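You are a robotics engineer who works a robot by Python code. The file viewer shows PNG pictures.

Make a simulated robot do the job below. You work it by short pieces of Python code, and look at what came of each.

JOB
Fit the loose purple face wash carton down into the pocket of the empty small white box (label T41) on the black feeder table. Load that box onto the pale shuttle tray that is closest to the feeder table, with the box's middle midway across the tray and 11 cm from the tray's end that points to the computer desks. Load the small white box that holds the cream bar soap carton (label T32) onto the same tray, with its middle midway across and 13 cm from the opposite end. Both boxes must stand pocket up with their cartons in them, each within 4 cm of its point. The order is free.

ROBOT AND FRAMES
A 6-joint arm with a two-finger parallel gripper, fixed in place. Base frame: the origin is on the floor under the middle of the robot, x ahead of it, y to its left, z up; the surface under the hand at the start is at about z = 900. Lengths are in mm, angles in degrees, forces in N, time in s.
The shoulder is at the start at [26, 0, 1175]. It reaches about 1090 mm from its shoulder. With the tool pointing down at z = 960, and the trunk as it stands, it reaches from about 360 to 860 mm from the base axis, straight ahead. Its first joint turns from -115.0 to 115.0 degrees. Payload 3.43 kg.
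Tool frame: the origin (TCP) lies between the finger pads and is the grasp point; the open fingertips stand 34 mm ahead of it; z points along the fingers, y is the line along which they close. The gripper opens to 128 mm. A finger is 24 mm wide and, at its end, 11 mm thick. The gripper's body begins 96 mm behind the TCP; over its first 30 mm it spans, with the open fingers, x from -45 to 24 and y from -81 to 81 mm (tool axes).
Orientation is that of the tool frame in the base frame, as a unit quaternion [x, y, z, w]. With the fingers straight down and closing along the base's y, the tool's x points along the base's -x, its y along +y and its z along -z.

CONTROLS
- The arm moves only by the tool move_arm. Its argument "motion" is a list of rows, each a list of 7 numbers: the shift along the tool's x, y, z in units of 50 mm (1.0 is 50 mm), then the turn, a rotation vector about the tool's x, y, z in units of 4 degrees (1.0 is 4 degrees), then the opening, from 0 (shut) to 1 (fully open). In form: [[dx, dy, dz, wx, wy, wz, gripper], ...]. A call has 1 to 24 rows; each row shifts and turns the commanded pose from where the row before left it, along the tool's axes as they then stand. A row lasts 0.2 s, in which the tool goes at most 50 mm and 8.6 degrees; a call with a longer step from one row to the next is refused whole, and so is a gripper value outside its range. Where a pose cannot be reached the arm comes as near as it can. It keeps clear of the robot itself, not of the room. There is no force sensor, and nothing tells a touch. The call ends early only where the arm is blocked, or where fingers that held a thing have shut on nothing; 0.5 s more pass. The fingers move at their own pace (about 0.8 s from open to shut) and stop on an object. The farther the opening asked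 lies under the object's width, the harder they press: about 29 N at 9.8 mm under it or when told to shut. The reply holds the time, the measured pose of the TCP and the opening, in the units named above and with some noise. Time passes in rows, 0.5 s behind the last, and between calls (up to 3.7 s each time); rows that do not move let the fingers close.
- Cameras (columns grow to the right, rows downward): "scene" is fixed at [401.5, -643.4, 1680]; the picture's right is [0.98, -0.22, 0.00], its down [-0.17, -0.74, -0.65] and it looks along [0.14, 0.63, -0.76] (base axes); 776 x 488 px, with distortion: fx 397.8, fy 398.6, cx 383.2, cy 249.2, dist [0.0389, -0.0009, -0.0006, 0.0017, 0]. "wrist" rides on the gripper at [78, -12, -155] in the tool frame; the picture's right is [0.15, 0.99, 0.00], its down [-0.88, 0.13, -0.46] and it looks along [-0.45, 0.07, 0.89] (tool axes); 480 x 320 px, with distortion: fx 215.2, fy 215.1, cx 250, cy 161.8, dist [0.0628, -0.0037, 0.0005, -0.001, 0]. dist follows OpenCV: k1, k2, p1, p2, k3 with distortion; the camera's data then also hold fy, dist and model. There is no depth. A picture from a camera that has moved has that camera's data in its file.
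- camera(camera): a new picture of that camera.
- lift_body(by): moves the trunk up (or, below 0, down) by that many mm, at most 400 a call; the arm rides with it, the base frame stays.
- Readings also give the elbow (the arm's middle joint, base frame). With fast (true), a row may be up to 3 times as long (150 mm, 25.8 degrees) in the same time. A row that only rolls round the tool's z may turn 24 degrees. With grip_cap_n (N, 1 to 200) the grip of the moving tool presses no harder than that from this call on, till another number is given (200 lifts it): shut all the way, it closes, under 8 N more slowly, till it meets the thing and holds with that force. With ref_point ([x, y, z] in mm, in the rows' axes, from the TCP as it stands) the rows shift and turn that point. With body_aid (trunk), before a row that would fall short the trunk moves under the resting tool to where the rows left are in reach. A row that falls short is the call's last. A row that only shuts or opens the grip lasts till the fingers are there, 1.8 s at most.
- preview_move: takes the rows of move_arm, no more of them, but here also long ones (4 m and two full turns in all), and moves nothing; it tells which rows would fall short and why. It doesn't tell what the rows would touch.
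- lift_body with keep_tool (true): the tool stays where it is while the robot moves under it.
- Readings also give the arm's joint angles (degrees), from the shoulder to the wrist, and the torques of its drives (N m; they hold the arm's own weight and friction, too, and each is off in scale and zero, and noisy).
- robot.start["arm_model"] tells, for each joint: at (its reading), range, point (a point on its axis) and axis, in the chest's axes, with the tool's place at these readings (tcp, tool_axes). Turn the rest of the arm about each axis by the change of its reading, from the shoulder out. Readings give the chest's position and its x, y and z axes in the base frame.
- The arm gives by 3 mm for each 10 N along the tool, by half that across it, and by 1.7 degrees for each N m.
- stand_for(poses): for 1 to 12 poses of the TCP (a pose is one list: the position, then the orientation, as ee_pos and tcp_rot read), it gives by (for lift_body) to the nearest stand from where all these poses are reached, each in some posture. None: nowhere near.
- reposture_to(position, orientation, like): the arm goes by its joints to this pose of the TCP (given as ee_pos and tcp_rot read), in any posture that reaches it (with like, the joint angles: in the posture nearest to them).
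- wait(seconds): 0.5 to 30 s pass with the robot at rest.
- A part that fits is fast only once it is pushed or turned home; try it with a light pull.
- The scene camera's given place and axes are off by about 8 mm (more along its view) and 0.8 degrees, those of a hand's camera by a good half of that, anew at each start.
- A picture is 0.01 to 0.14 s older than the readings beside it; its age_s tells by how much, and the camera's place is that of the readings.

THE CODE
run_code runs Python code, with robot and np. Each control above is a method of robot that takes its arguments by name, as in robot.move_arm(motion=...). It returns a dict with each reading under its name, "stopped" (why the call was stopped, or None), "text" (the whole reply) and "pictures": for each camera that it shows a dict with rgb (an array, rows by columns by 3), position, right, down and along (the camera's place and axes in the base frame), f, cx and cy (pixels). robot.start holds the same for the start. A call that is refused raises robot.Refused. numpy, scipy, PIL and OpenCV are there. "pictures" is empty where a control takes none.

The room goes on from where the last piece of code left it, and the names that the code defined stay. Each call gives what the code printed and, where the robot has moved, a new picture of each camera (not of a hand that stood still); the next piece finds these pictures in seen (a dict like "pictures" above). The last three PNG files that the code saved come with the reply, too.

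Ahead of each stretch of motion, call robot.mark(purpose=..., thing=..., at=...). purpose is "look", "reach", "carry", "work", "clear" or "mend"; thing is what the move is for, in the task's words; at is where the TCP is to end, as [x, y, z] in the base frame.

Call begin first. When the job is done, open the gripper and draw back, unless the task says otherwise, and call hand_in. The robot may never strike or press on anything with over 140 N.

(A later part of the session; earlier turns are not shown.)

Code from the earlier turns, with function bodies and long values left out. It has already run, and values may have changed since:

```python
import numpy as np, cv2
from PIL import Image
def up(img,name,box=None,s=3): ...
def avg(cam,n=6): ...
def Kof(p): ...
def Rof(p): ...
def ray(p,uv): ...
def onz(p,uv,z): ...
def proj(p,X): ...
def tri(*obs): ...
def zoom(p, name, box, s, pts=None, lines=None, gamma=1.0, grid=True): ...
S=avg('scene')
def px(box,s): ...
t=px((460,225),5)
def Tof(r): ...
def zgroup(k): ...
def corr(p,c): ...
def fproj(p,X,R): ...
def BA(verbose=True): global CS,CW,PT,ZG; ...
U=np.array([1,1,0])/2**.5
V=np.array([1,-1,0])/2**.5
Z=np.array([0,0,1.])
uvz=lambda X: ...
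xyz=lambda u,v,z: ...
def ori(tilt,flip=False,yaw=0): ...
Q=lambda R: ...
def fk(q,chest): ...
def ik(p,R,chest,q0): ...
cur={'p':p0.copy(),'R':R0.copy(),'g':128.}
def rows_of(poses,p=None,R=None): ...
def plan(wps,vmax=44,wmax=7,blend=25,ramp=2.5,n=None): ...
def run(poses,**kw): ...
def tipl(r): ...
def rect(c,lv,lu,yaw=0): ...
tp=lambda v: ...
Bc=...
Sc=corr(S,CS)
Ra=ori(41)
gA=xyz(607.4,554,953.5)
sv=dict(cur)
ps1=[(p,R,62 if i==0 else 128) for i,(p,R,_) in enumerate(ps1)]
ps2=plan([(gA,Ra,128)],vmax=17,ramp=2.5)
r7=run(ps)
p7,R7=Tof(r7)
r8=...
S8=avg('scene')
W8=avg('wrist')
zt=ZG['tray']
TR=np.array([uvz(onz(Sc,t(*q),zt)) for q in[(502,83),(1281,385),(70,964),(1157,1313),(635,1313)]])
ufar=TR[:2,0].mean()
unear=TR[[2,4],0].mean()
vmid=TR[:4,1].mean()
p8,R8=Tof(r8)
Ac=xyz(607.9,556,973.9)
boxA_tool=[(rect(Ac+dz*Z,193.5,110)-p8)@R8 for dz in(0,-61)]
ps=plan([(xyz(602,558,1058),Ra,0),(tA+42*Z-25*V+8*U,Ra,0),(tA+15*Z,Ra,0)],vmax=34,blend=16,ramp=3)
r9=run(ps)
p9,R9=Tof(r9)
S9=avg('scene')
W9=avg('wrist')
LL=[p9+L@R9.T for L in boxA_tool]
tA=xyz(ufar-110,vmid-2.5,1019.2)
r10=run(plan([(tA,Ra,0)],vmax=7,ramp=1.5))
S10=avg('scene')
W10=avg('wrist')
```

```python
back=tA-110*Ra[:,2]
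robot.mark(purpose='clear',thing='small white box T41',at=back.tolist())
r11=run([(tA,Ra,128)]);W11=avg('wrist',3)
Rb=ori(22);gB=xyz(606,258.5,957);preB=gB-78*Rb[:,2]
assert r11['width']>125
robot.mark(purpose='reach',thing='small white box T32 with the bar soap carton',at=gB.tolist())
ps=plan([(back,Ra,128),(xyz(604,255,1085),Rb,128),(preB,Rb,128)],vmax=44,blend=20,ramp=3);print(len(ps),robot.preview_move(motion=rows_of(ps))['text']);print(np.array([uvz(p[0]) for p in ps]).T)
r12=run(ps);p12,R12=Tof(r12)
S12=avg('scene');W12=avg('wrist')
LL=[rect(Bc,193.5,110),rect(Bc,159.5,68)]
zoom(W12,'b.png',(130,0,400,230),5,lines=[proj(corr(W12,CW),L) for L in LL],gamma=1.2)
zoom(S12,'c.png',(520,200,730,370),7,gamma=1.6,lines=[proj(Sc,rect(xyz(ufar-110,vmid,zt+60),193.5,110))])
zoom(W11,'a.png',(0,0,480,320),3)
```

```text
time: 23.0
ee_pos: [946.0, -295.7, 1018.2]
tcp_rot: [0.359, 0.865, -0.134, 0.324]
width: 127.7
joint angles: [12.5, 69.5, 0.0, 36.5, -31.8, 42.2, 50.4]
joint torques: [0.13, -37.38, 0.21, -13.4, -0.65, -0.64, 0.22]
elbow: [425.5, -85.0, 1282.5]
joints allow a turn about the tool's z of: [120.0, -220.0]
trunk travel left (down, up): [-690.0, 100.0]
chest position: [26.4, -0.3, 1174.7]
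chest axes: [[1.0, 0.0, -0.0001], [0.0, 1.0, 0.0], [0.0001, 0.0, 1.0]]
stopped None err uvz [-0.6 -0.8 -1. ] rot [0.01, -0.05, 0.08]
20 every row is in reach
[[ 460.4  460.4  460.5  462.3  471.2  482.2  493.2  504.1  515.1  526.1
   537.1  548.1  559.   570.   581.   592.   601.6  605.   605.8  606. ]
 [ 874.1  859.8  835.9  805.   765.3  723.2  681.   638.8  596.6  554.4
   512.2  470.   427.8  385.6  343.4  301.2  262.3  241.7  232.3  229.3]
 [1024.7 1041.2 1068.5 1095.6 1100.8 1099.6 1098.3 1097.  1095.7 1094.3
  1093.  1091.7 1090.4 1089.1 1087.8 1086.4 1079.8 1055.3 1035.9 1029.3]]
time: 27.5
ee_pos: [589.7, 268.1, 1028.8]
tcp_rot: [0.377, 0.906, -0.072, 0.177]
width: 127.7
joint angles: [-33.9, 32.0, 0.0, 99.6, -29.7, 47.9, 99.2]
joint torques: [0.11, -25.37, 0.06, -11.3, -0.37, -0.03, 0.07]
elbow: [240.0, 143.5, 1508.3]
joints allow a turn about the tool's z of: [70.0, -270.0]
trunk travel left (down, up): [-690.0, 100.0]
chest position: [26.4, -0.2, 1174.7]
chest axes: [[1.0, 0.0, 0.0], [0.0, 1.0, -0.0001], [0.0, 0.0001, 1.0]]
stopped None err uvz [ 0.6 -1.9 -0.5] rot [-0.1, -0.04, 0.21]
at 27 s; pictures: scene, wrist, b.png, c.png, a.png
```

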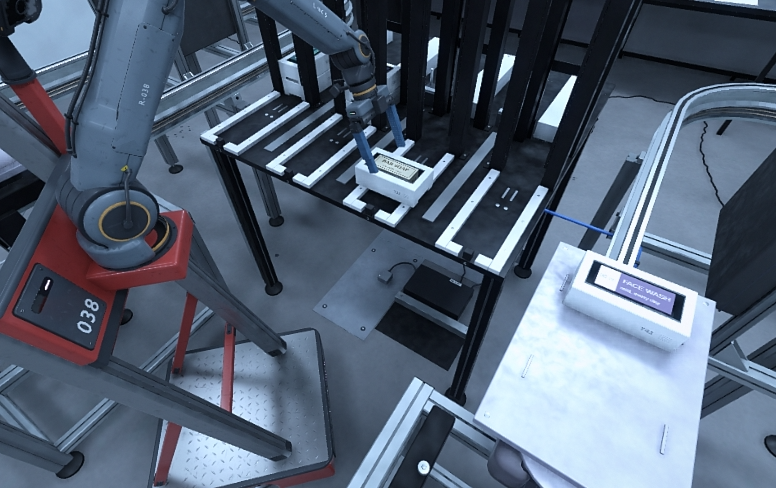

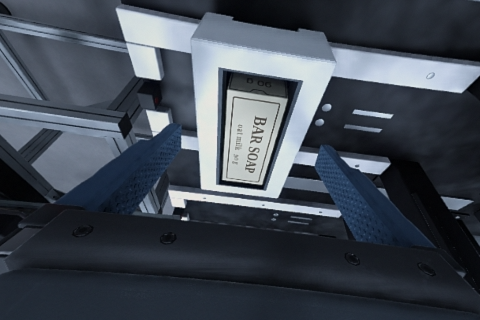

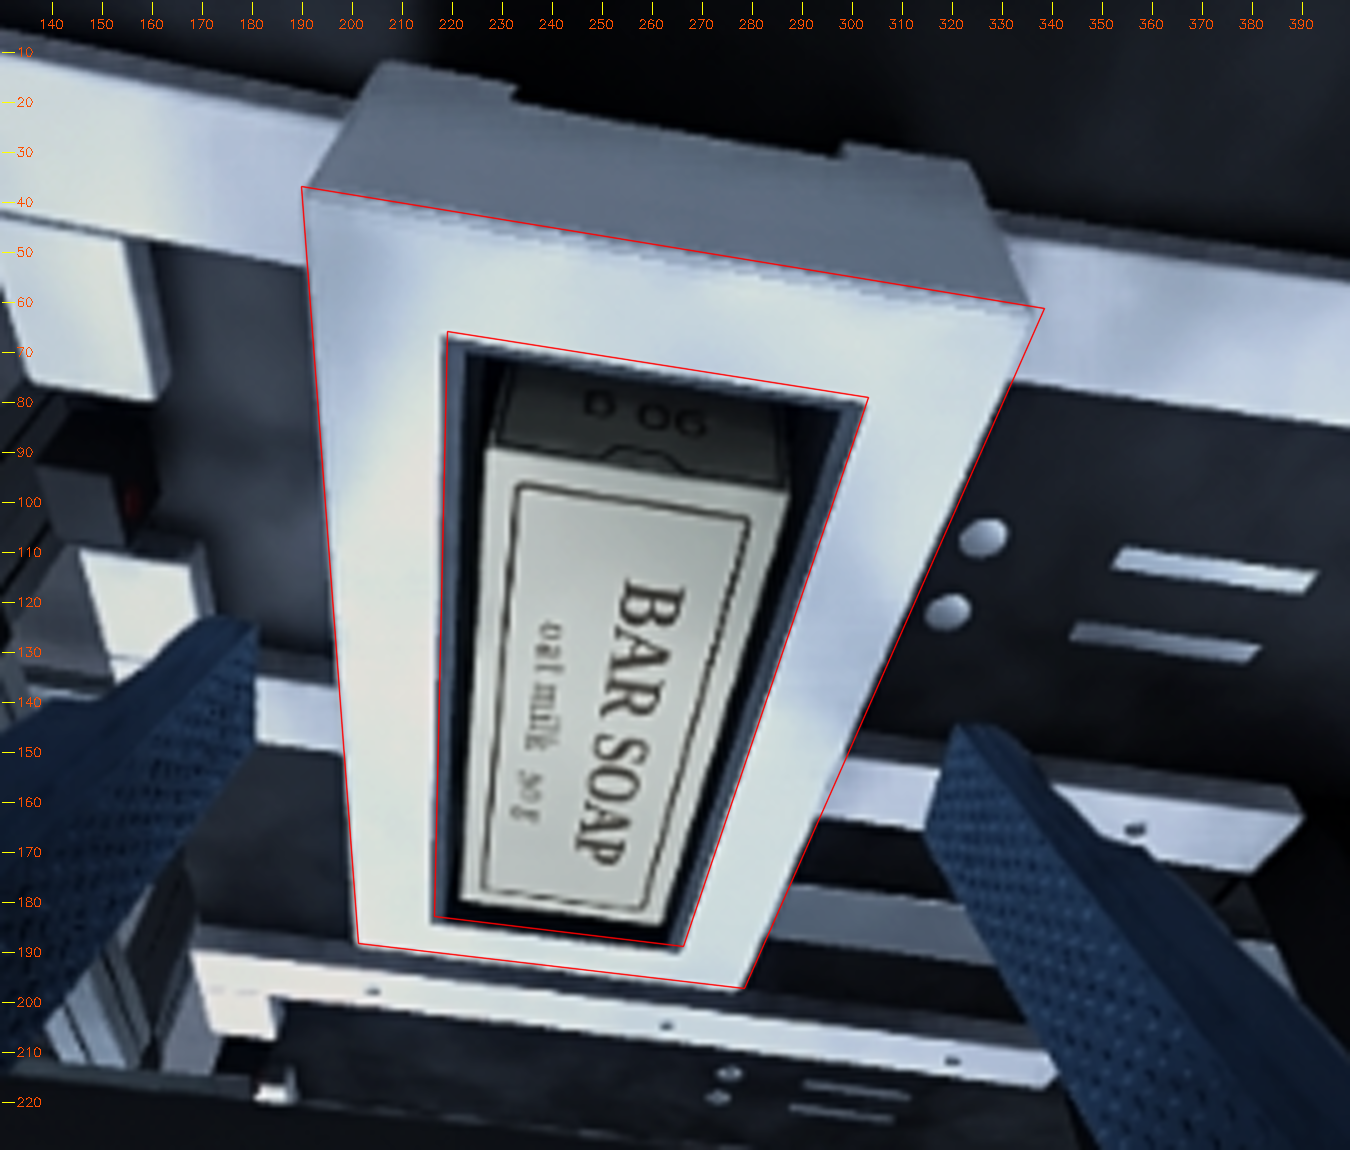

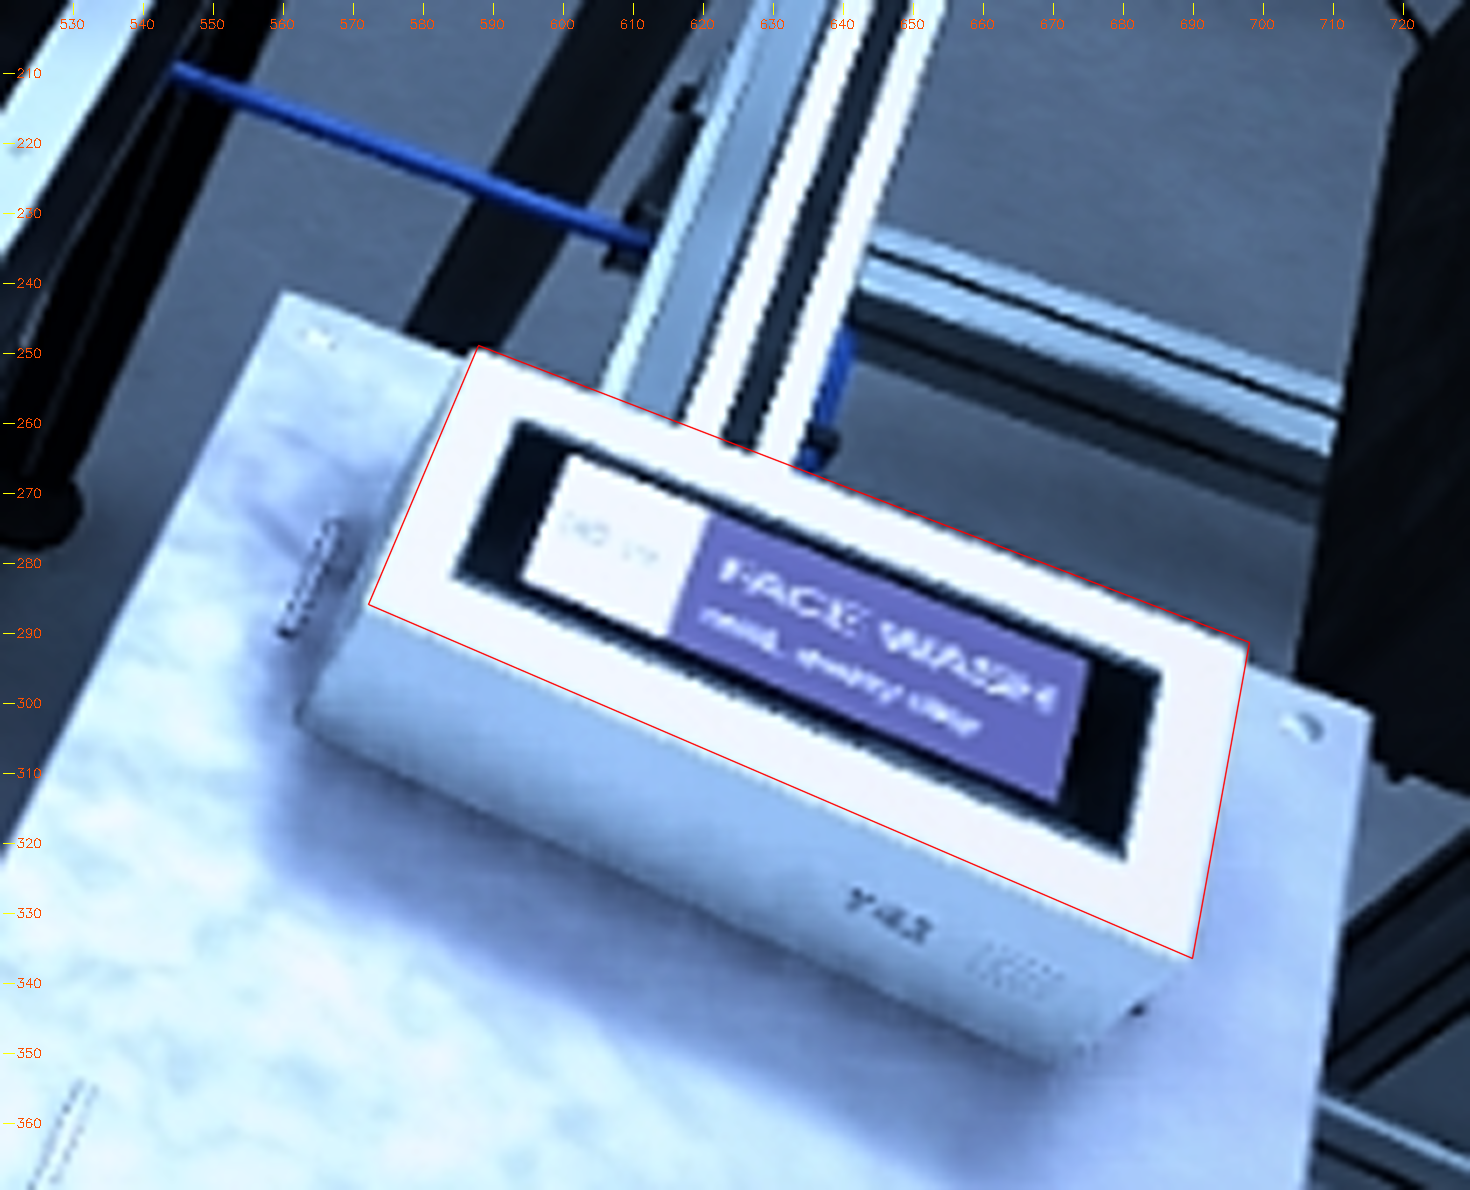

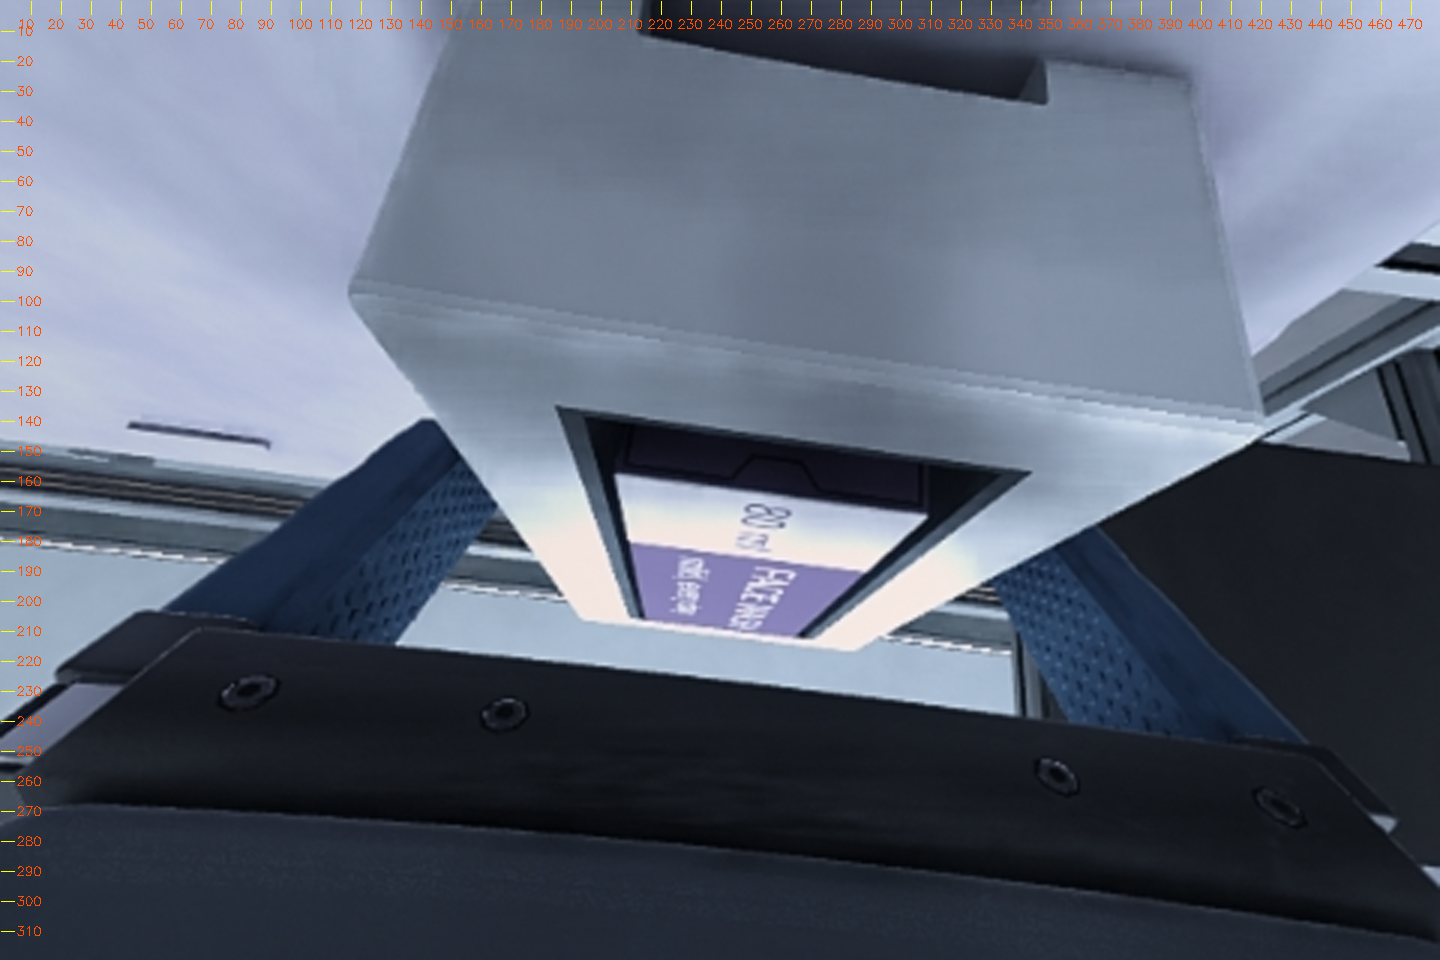

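```python
gB=xyz(605.2,259.5,957)
robot.mark(purpose='reach',thing='small white box T32 with the bar soap carton',at=gB.tolist())
r13=run(plan([(gB,Rb,128)],vmax=22,ramp=2));p13,_=Tof(r13)
assert not r13['stopped'] and np.linalg.norm(p13-gB)<3
r14=run([(gB,Rb,0)]);p14,R14=Tof(r14);W14=avg('wrist',3)
assert 105<r14['width']<114
Bc=xyz(uvz(p14)[0],262,973.9)
boxB_tool=[(rect(Bc+dz*Z,193.5,110)-p14)@R14 for dz in(0,-60)]
tB=xyz(unear+130,vmid,973.9+65)+(p14-Bc)+0.8*V+0.8*U
robot.mark(purpose='carry',thing='small white box T32 with the bar soap carton',at=tB.tolist())
ps=plan([(xyz(598,265,1025),Rb,0),(xyz(285,660,1068),Rb,0),(tB+42*Z-20*V,Rb,0),(tB+15*Z,Rb,0)],vmax=43,blend=20,ramp=3);print(len(ps),robot.preview_move(motion=rows_of(ps))['text']);print(np.array([uvz(p[0]) for p in ps]).T)
r15=run(ps);p15,R15=Tof(r15)
S15=avg('scene');W15=avg('wrist')
LL=[p15+L@R15.T for L in boxB_tool]
zoom(S15,'c.png',(490,290,730,488),6,lines=[proj(corr(S15,CS),L) for L in LL],gamma=1.6)
Image.fromarray(np.hstack([W14['rgb'],W15['rgb']])).resize((1920,640),Image.BICUBIC).save('b.png')
print('box centre',uvz(LL[0][:4].mean(0)))
```

```text
time: 29.1
ee_pos: [612.1, 245.8, 957.2]
tcp_rot: [0.377, 0.906, -0.072, 0.177]
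width: 127.7
joint angles: [-31.1, 38.9, 0.0, 99.5, -33.5, 41.1, 101.7]
joint torques: [-0.65, -26.36, 0.21, -9.19, -0.57, -0.06, 0.15]
elbow: [278.3, 152.6, 1474.2]
joints allow a turn about the tool's z of: [70.0, -270.0]
trunk travel left (down, up): [-690.0, 100.0]
chest position: [26.3, -0.3, 1174.7]
chest axes: [[1.0, 0.0, 0.0], [0.0, 1.0, 0.0], [0.0, 0.0, 1.0]]
stopped None err uvz [ 1.4 -0.5  0.2] rot [-0.1, -0.04, 0.21]
time: 30.4
ee_pos: [611.7, 245.9, 956.9]
tcp_rot: [0.377, 0.906, -0.072, 0.177]
width: 110.0
joint angles: [-31.1, 38.9, 0.0, 99.5, -33.5, 41.1, 101.7]
joint torques: [0.09, -26.53, 0.51, -10.68, -0.83, 0.28, 0.46]
elbow: [278.3, 152.6, 1474.2]
joints allow a turn about the tool's z of: [70.0, -270.0]
trunk travel left (down, up): [-690.0, 100.0]
chest position: [26.4, -0.2, 1174.7]
chest axes: [[1.0, 0.0, 0.0], [0.0, 1.0, -0.0001], [0.0, 0.0001, 1.0]]
stopped None err uvz [ 1.2 -0.8 -0.1] rot [-0.1, -0.04, 0.21]
22 every row is in reach
[[ 604.4  602.1  595.4  574.2  547.8  521.3  494.8  468.4  441.9  415.4
   389.   362.5  336.   309.6  286.7  274.   263.7  253.5  243.3  237.2
   236.   235.9]
 [ 260.1  261.9  268.8  295.1  328.4  361.8  395.2  428.6  462.   495.4
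   528.8  562.2  595.6  629.1  664.3  704.6  746.1  787.6  828.9  859.7
   874.3  878.8]
 [ 964.1  985.1 1015.2 1028.1 1031.9 1035.5 1039.2 1042.8 1046.4 1050.1
  1053.7 1057.4 1061.  1064.6 1067.3 1067.1 1066.2 1065.4 1064.1 1055.4
  1042.1 1036.9]]
time: 35.3
ee_pos: [787.5, -452.7, 1036.7]
tcp_rot: [0.377, 0.906, -0.072, 0.177]
width: 110.0
joint angles: [29.1, 59.0, 0.0, 48.3, -7.6, 51.7, 19.7]
joint torques: [-0.57, -36.89, 0.21, -14.48, -0.31, -0.81, 0.13]
elbow: [359.5, -183.4, 1355.1]
joints allow a turn about the tool's z of: [150.0, -190.0]
trunk travel left (down, up): [-690.0, 100.0]
chest position: [26.4, -0.4, 1174.8]
chest axes: [[1.0, 0.0, -0.0001], [0.0, 1.0, 0.0001], [0.0001, -0.0001, 1.0]]
stopped None err uvz [ 0.9 -1.9 -0.2] rot [-0.1, -0.04, 0.21]
box centre [ 236.7  880.3 1053.7]
at 35 s; pictures: scene, wrist, c.png, b.png
```

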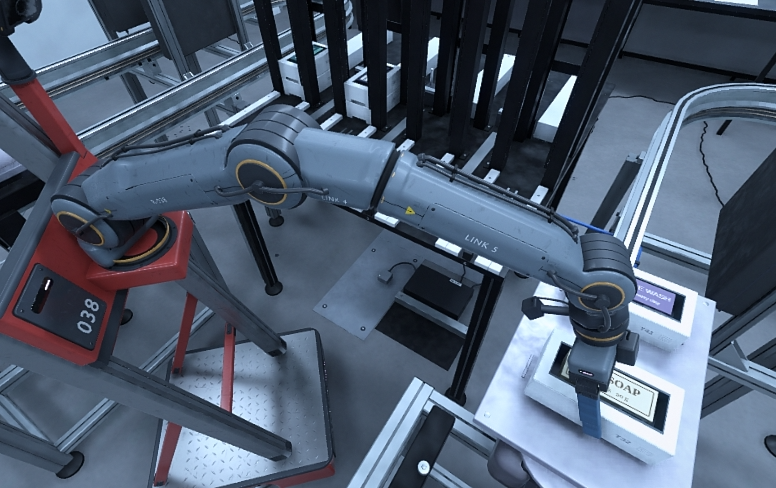

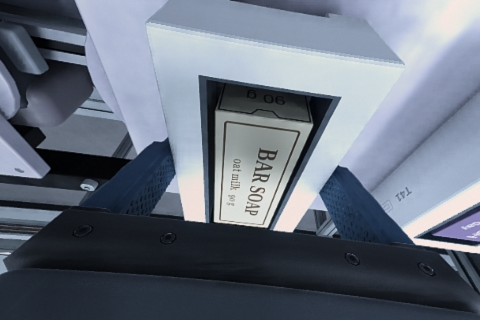

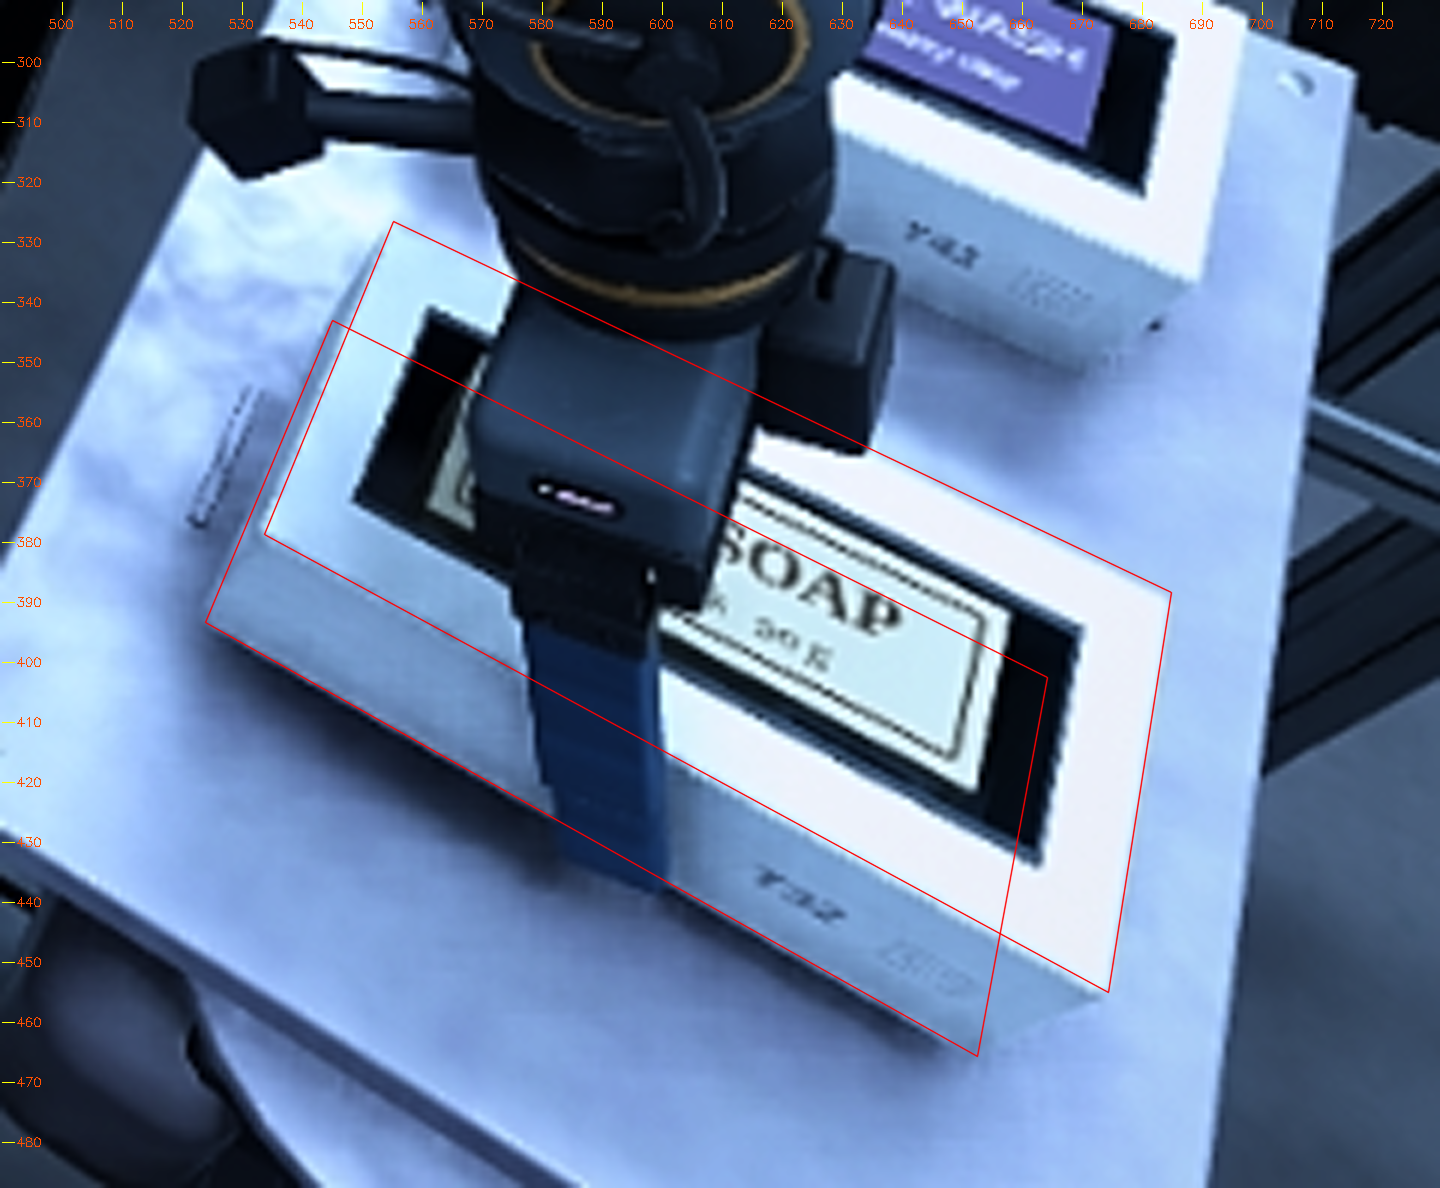

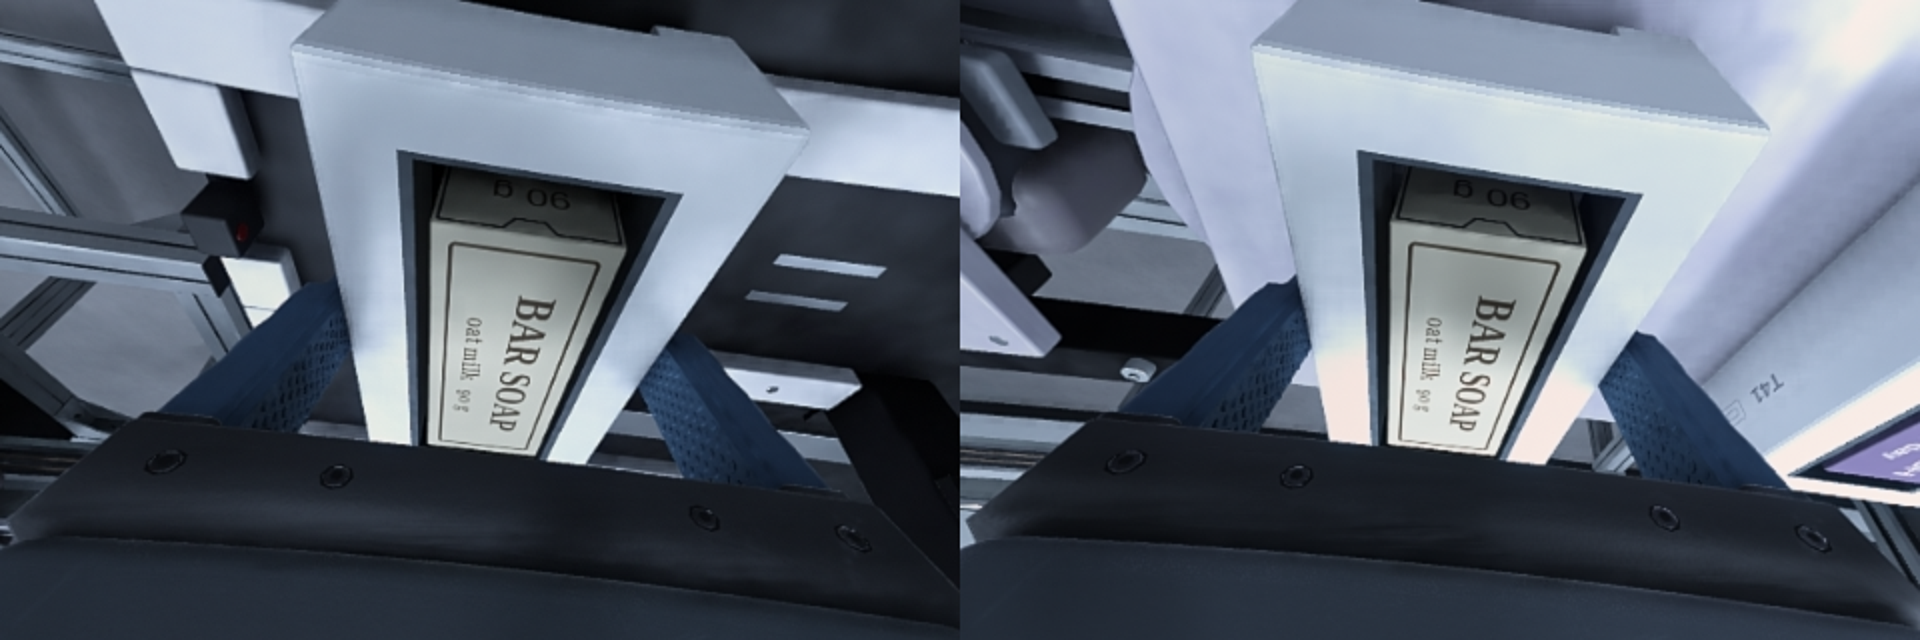

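```python
robot.mark(purpose='carry',thing='small white box T32 with the bar soap carton',at=tB.tolist())
r16=run(plan([(tB,Rb,0)],vmax=7,ramp=1.5));p16,_=Tof(r16)
assert not r16['stopped'] and abs(p16[2]-tB[2])<2
end=xyz(236,765,1165)
robot.mark(purpose='clear',thing='small white box T32 with the bar soap carton',at=end.tolist())
r17=run([(tB,Rb,128)]);assert r17['width']>125
r18=run(plan([(tB-95*Rb[:,2],Rb,128),(end,Rb,128)],vmax=36,blend=15,ramp=2.5))
S18=avg('scene');W18=avg('wrist')
LL=[rect(xyz(u_,vmid,1039),lv,lu) for u_ in(ufar-110,unear+130) for lv,lu in[(193.5,110)]]+[rect(xyz((ufar+unear)/2,vmid,zt),302,ufar-unear)]
zoom(S18,'c.png',(460,225,740,488),5,lines=[proj(Sc,L) for L in LL],gamma=1.6)
zoom(W18,'b.png',(0,0,480,320),3,lines=[proj(corr(W18,CW),L) for L in LL[:2]],grid=False)
Image.fromarray(np.vstack([S['rgb'],S18['rgb']])).resize((1164,1464),Image.BICUBIC).save('a.png')
```

```text
time: 36.3
ee_pos: [787.2, -453.6, 1022.1]
tcp_rot: [0.378, 0.906, -0.073, 0.177]
width: 110.0
joint angles: [29.1, 60.0, 0.0, 48.6, -7.7, 50.4, 19.9]
joint torques: [-0.04, -36.41, 0.47, -13.72, -0.46, -0.73, 0.09]
elbow: [360.6, -185.6, 1348.8]
joints allow a turn about the tool's z of: [150.0, -190.0]
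trunk travel left (down, up): [-690.0, 100.0]
chest position: [26.5, -0.4, 1174.7]
chest axes: [[1.0, 0.0, -0.0001], [0.0, 1.0, 0.0001], [0.0001, -0.0001, 1.0]]
stopped None err uvz [ 0.  -1.4  0.2] rot [0.02, -0.07, 0.29]
time: 37.0
ee_pos: [786.4, -453.7, 1020.5]
tcp_rot: [0.379, 0.906, -0.073, 0.177]
width: 128.0
joint angles: [29.1, 59.8, 0.0, 49.0, -7.7, 50.1, 20.0]
joint torques: [0.56, -35.38, 0.15, -12.36, -0.2, -0.54, 0.12]
elbow: [363.7, -187.6, 1346.9]
joints allow a turn about the tool's z of: [150.0, -190.0]
trunk travel left (down, up): [-690.0, 100.0]
chest position: [26.4, -0.4, 1174.7]
chest axes: [[1.0, 0.0, 0.0], [0.0, 1.0, 0.0001], [0.0, -0.0001, 1.0]]
stopped None err uvz [-0.6 -1.9 -1.4] rot [0.04, -0.06, 0.39]
time: 39.1
ee_pos: [706.1, -372.7, 1164.2]
tcp_rot: [0.378, 0.906, -0.073, 0.177]
width: 128.0
joint angles: [26.5, 34.9, 0.0, 74.2, -9.0, 50.1, 23.2]
joint torques: [-0.5, -28.95, 0.45, -13.13, -0.2, -0.37, 0.13]
elbow: [275.0, -122.2, 1497.4]
joints allow a turn about the tool's z of: [150.0, -190.0]
trunk travel left (down, up): [-690.0, 100.0]
chest position: [26.5, -0.5, 1174.7]
chest axes: [[1.0, 0.0, -0.0001], [0.0, 1.0, 0.0001], [0.0001, -0.0001, 1.0]]
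stopped None err uvz [-0.3 -2.2 -0.8] rot [0.02, -0.07, 0.29]
at 39 s; pictures: scene, wrist, c.png, b.png, a.png
```

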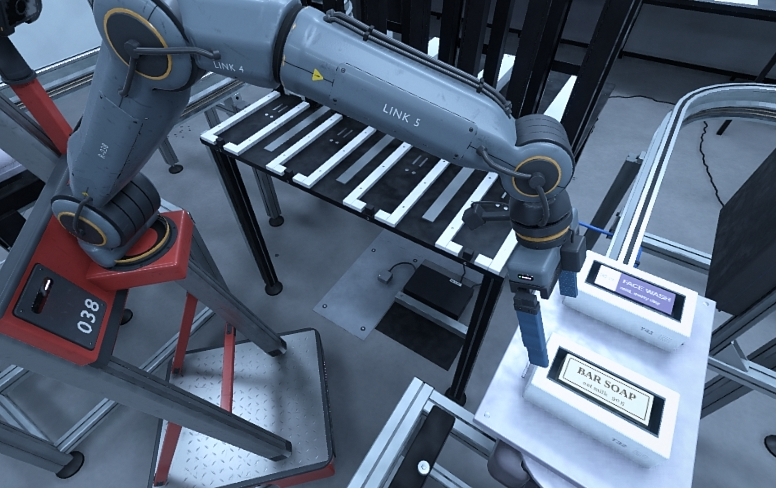

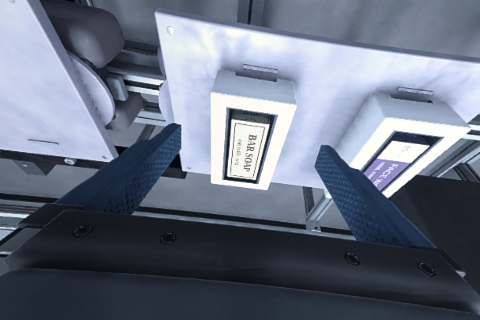

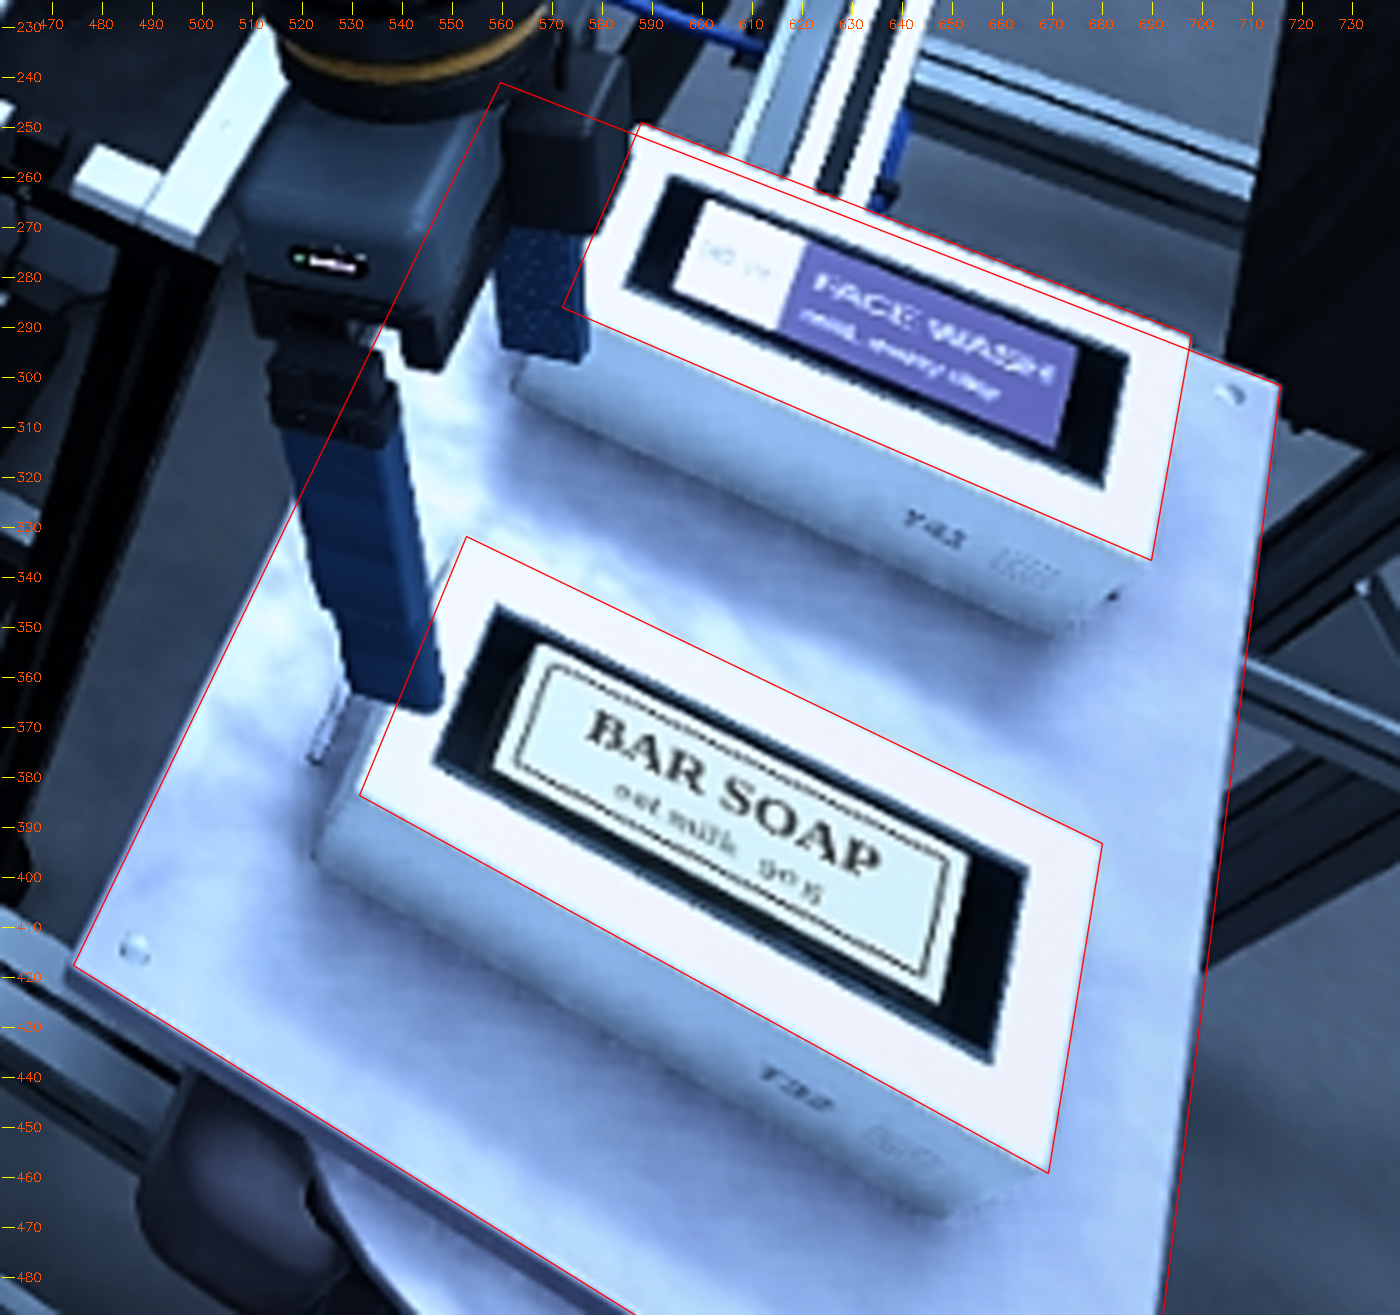

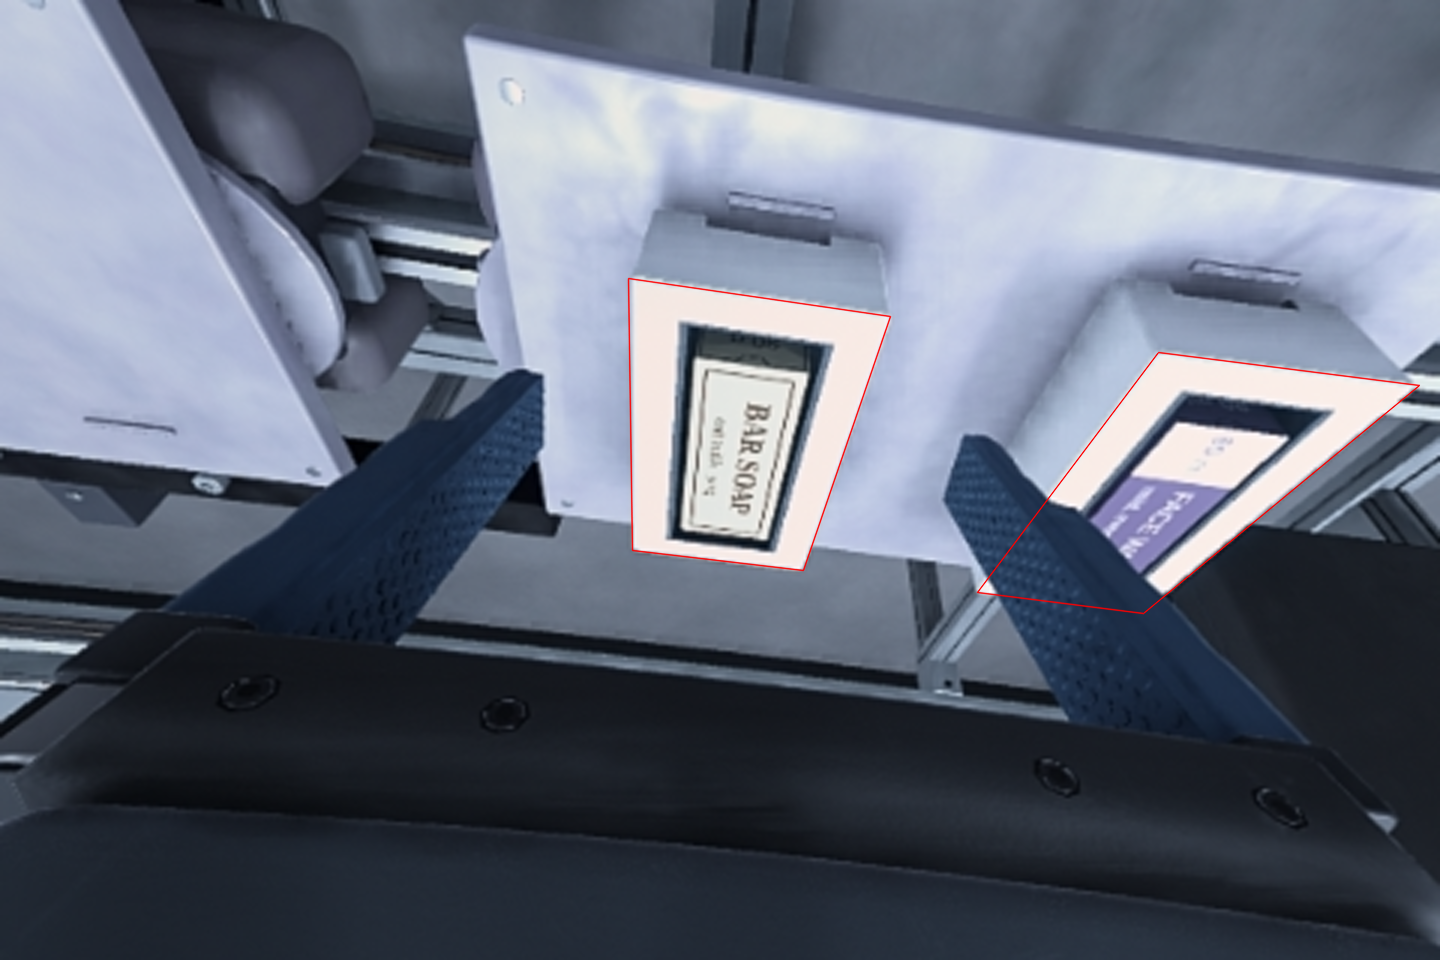

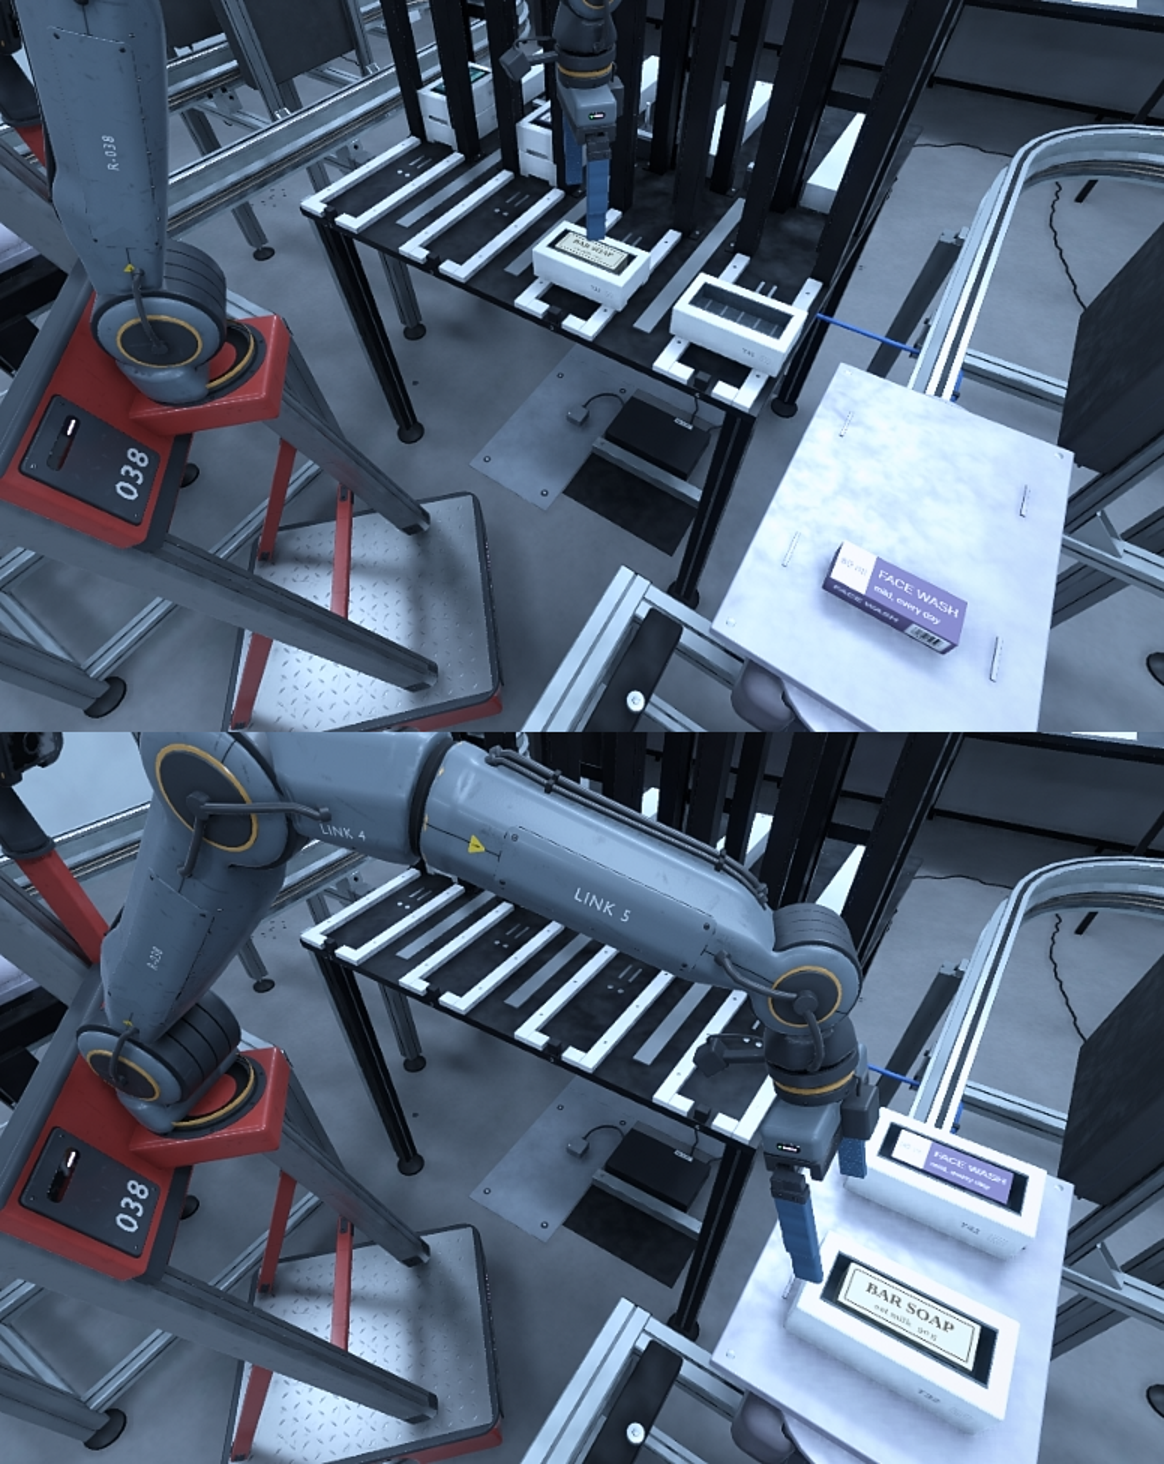

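Request:
hand_in()

```text
Handed in.
```

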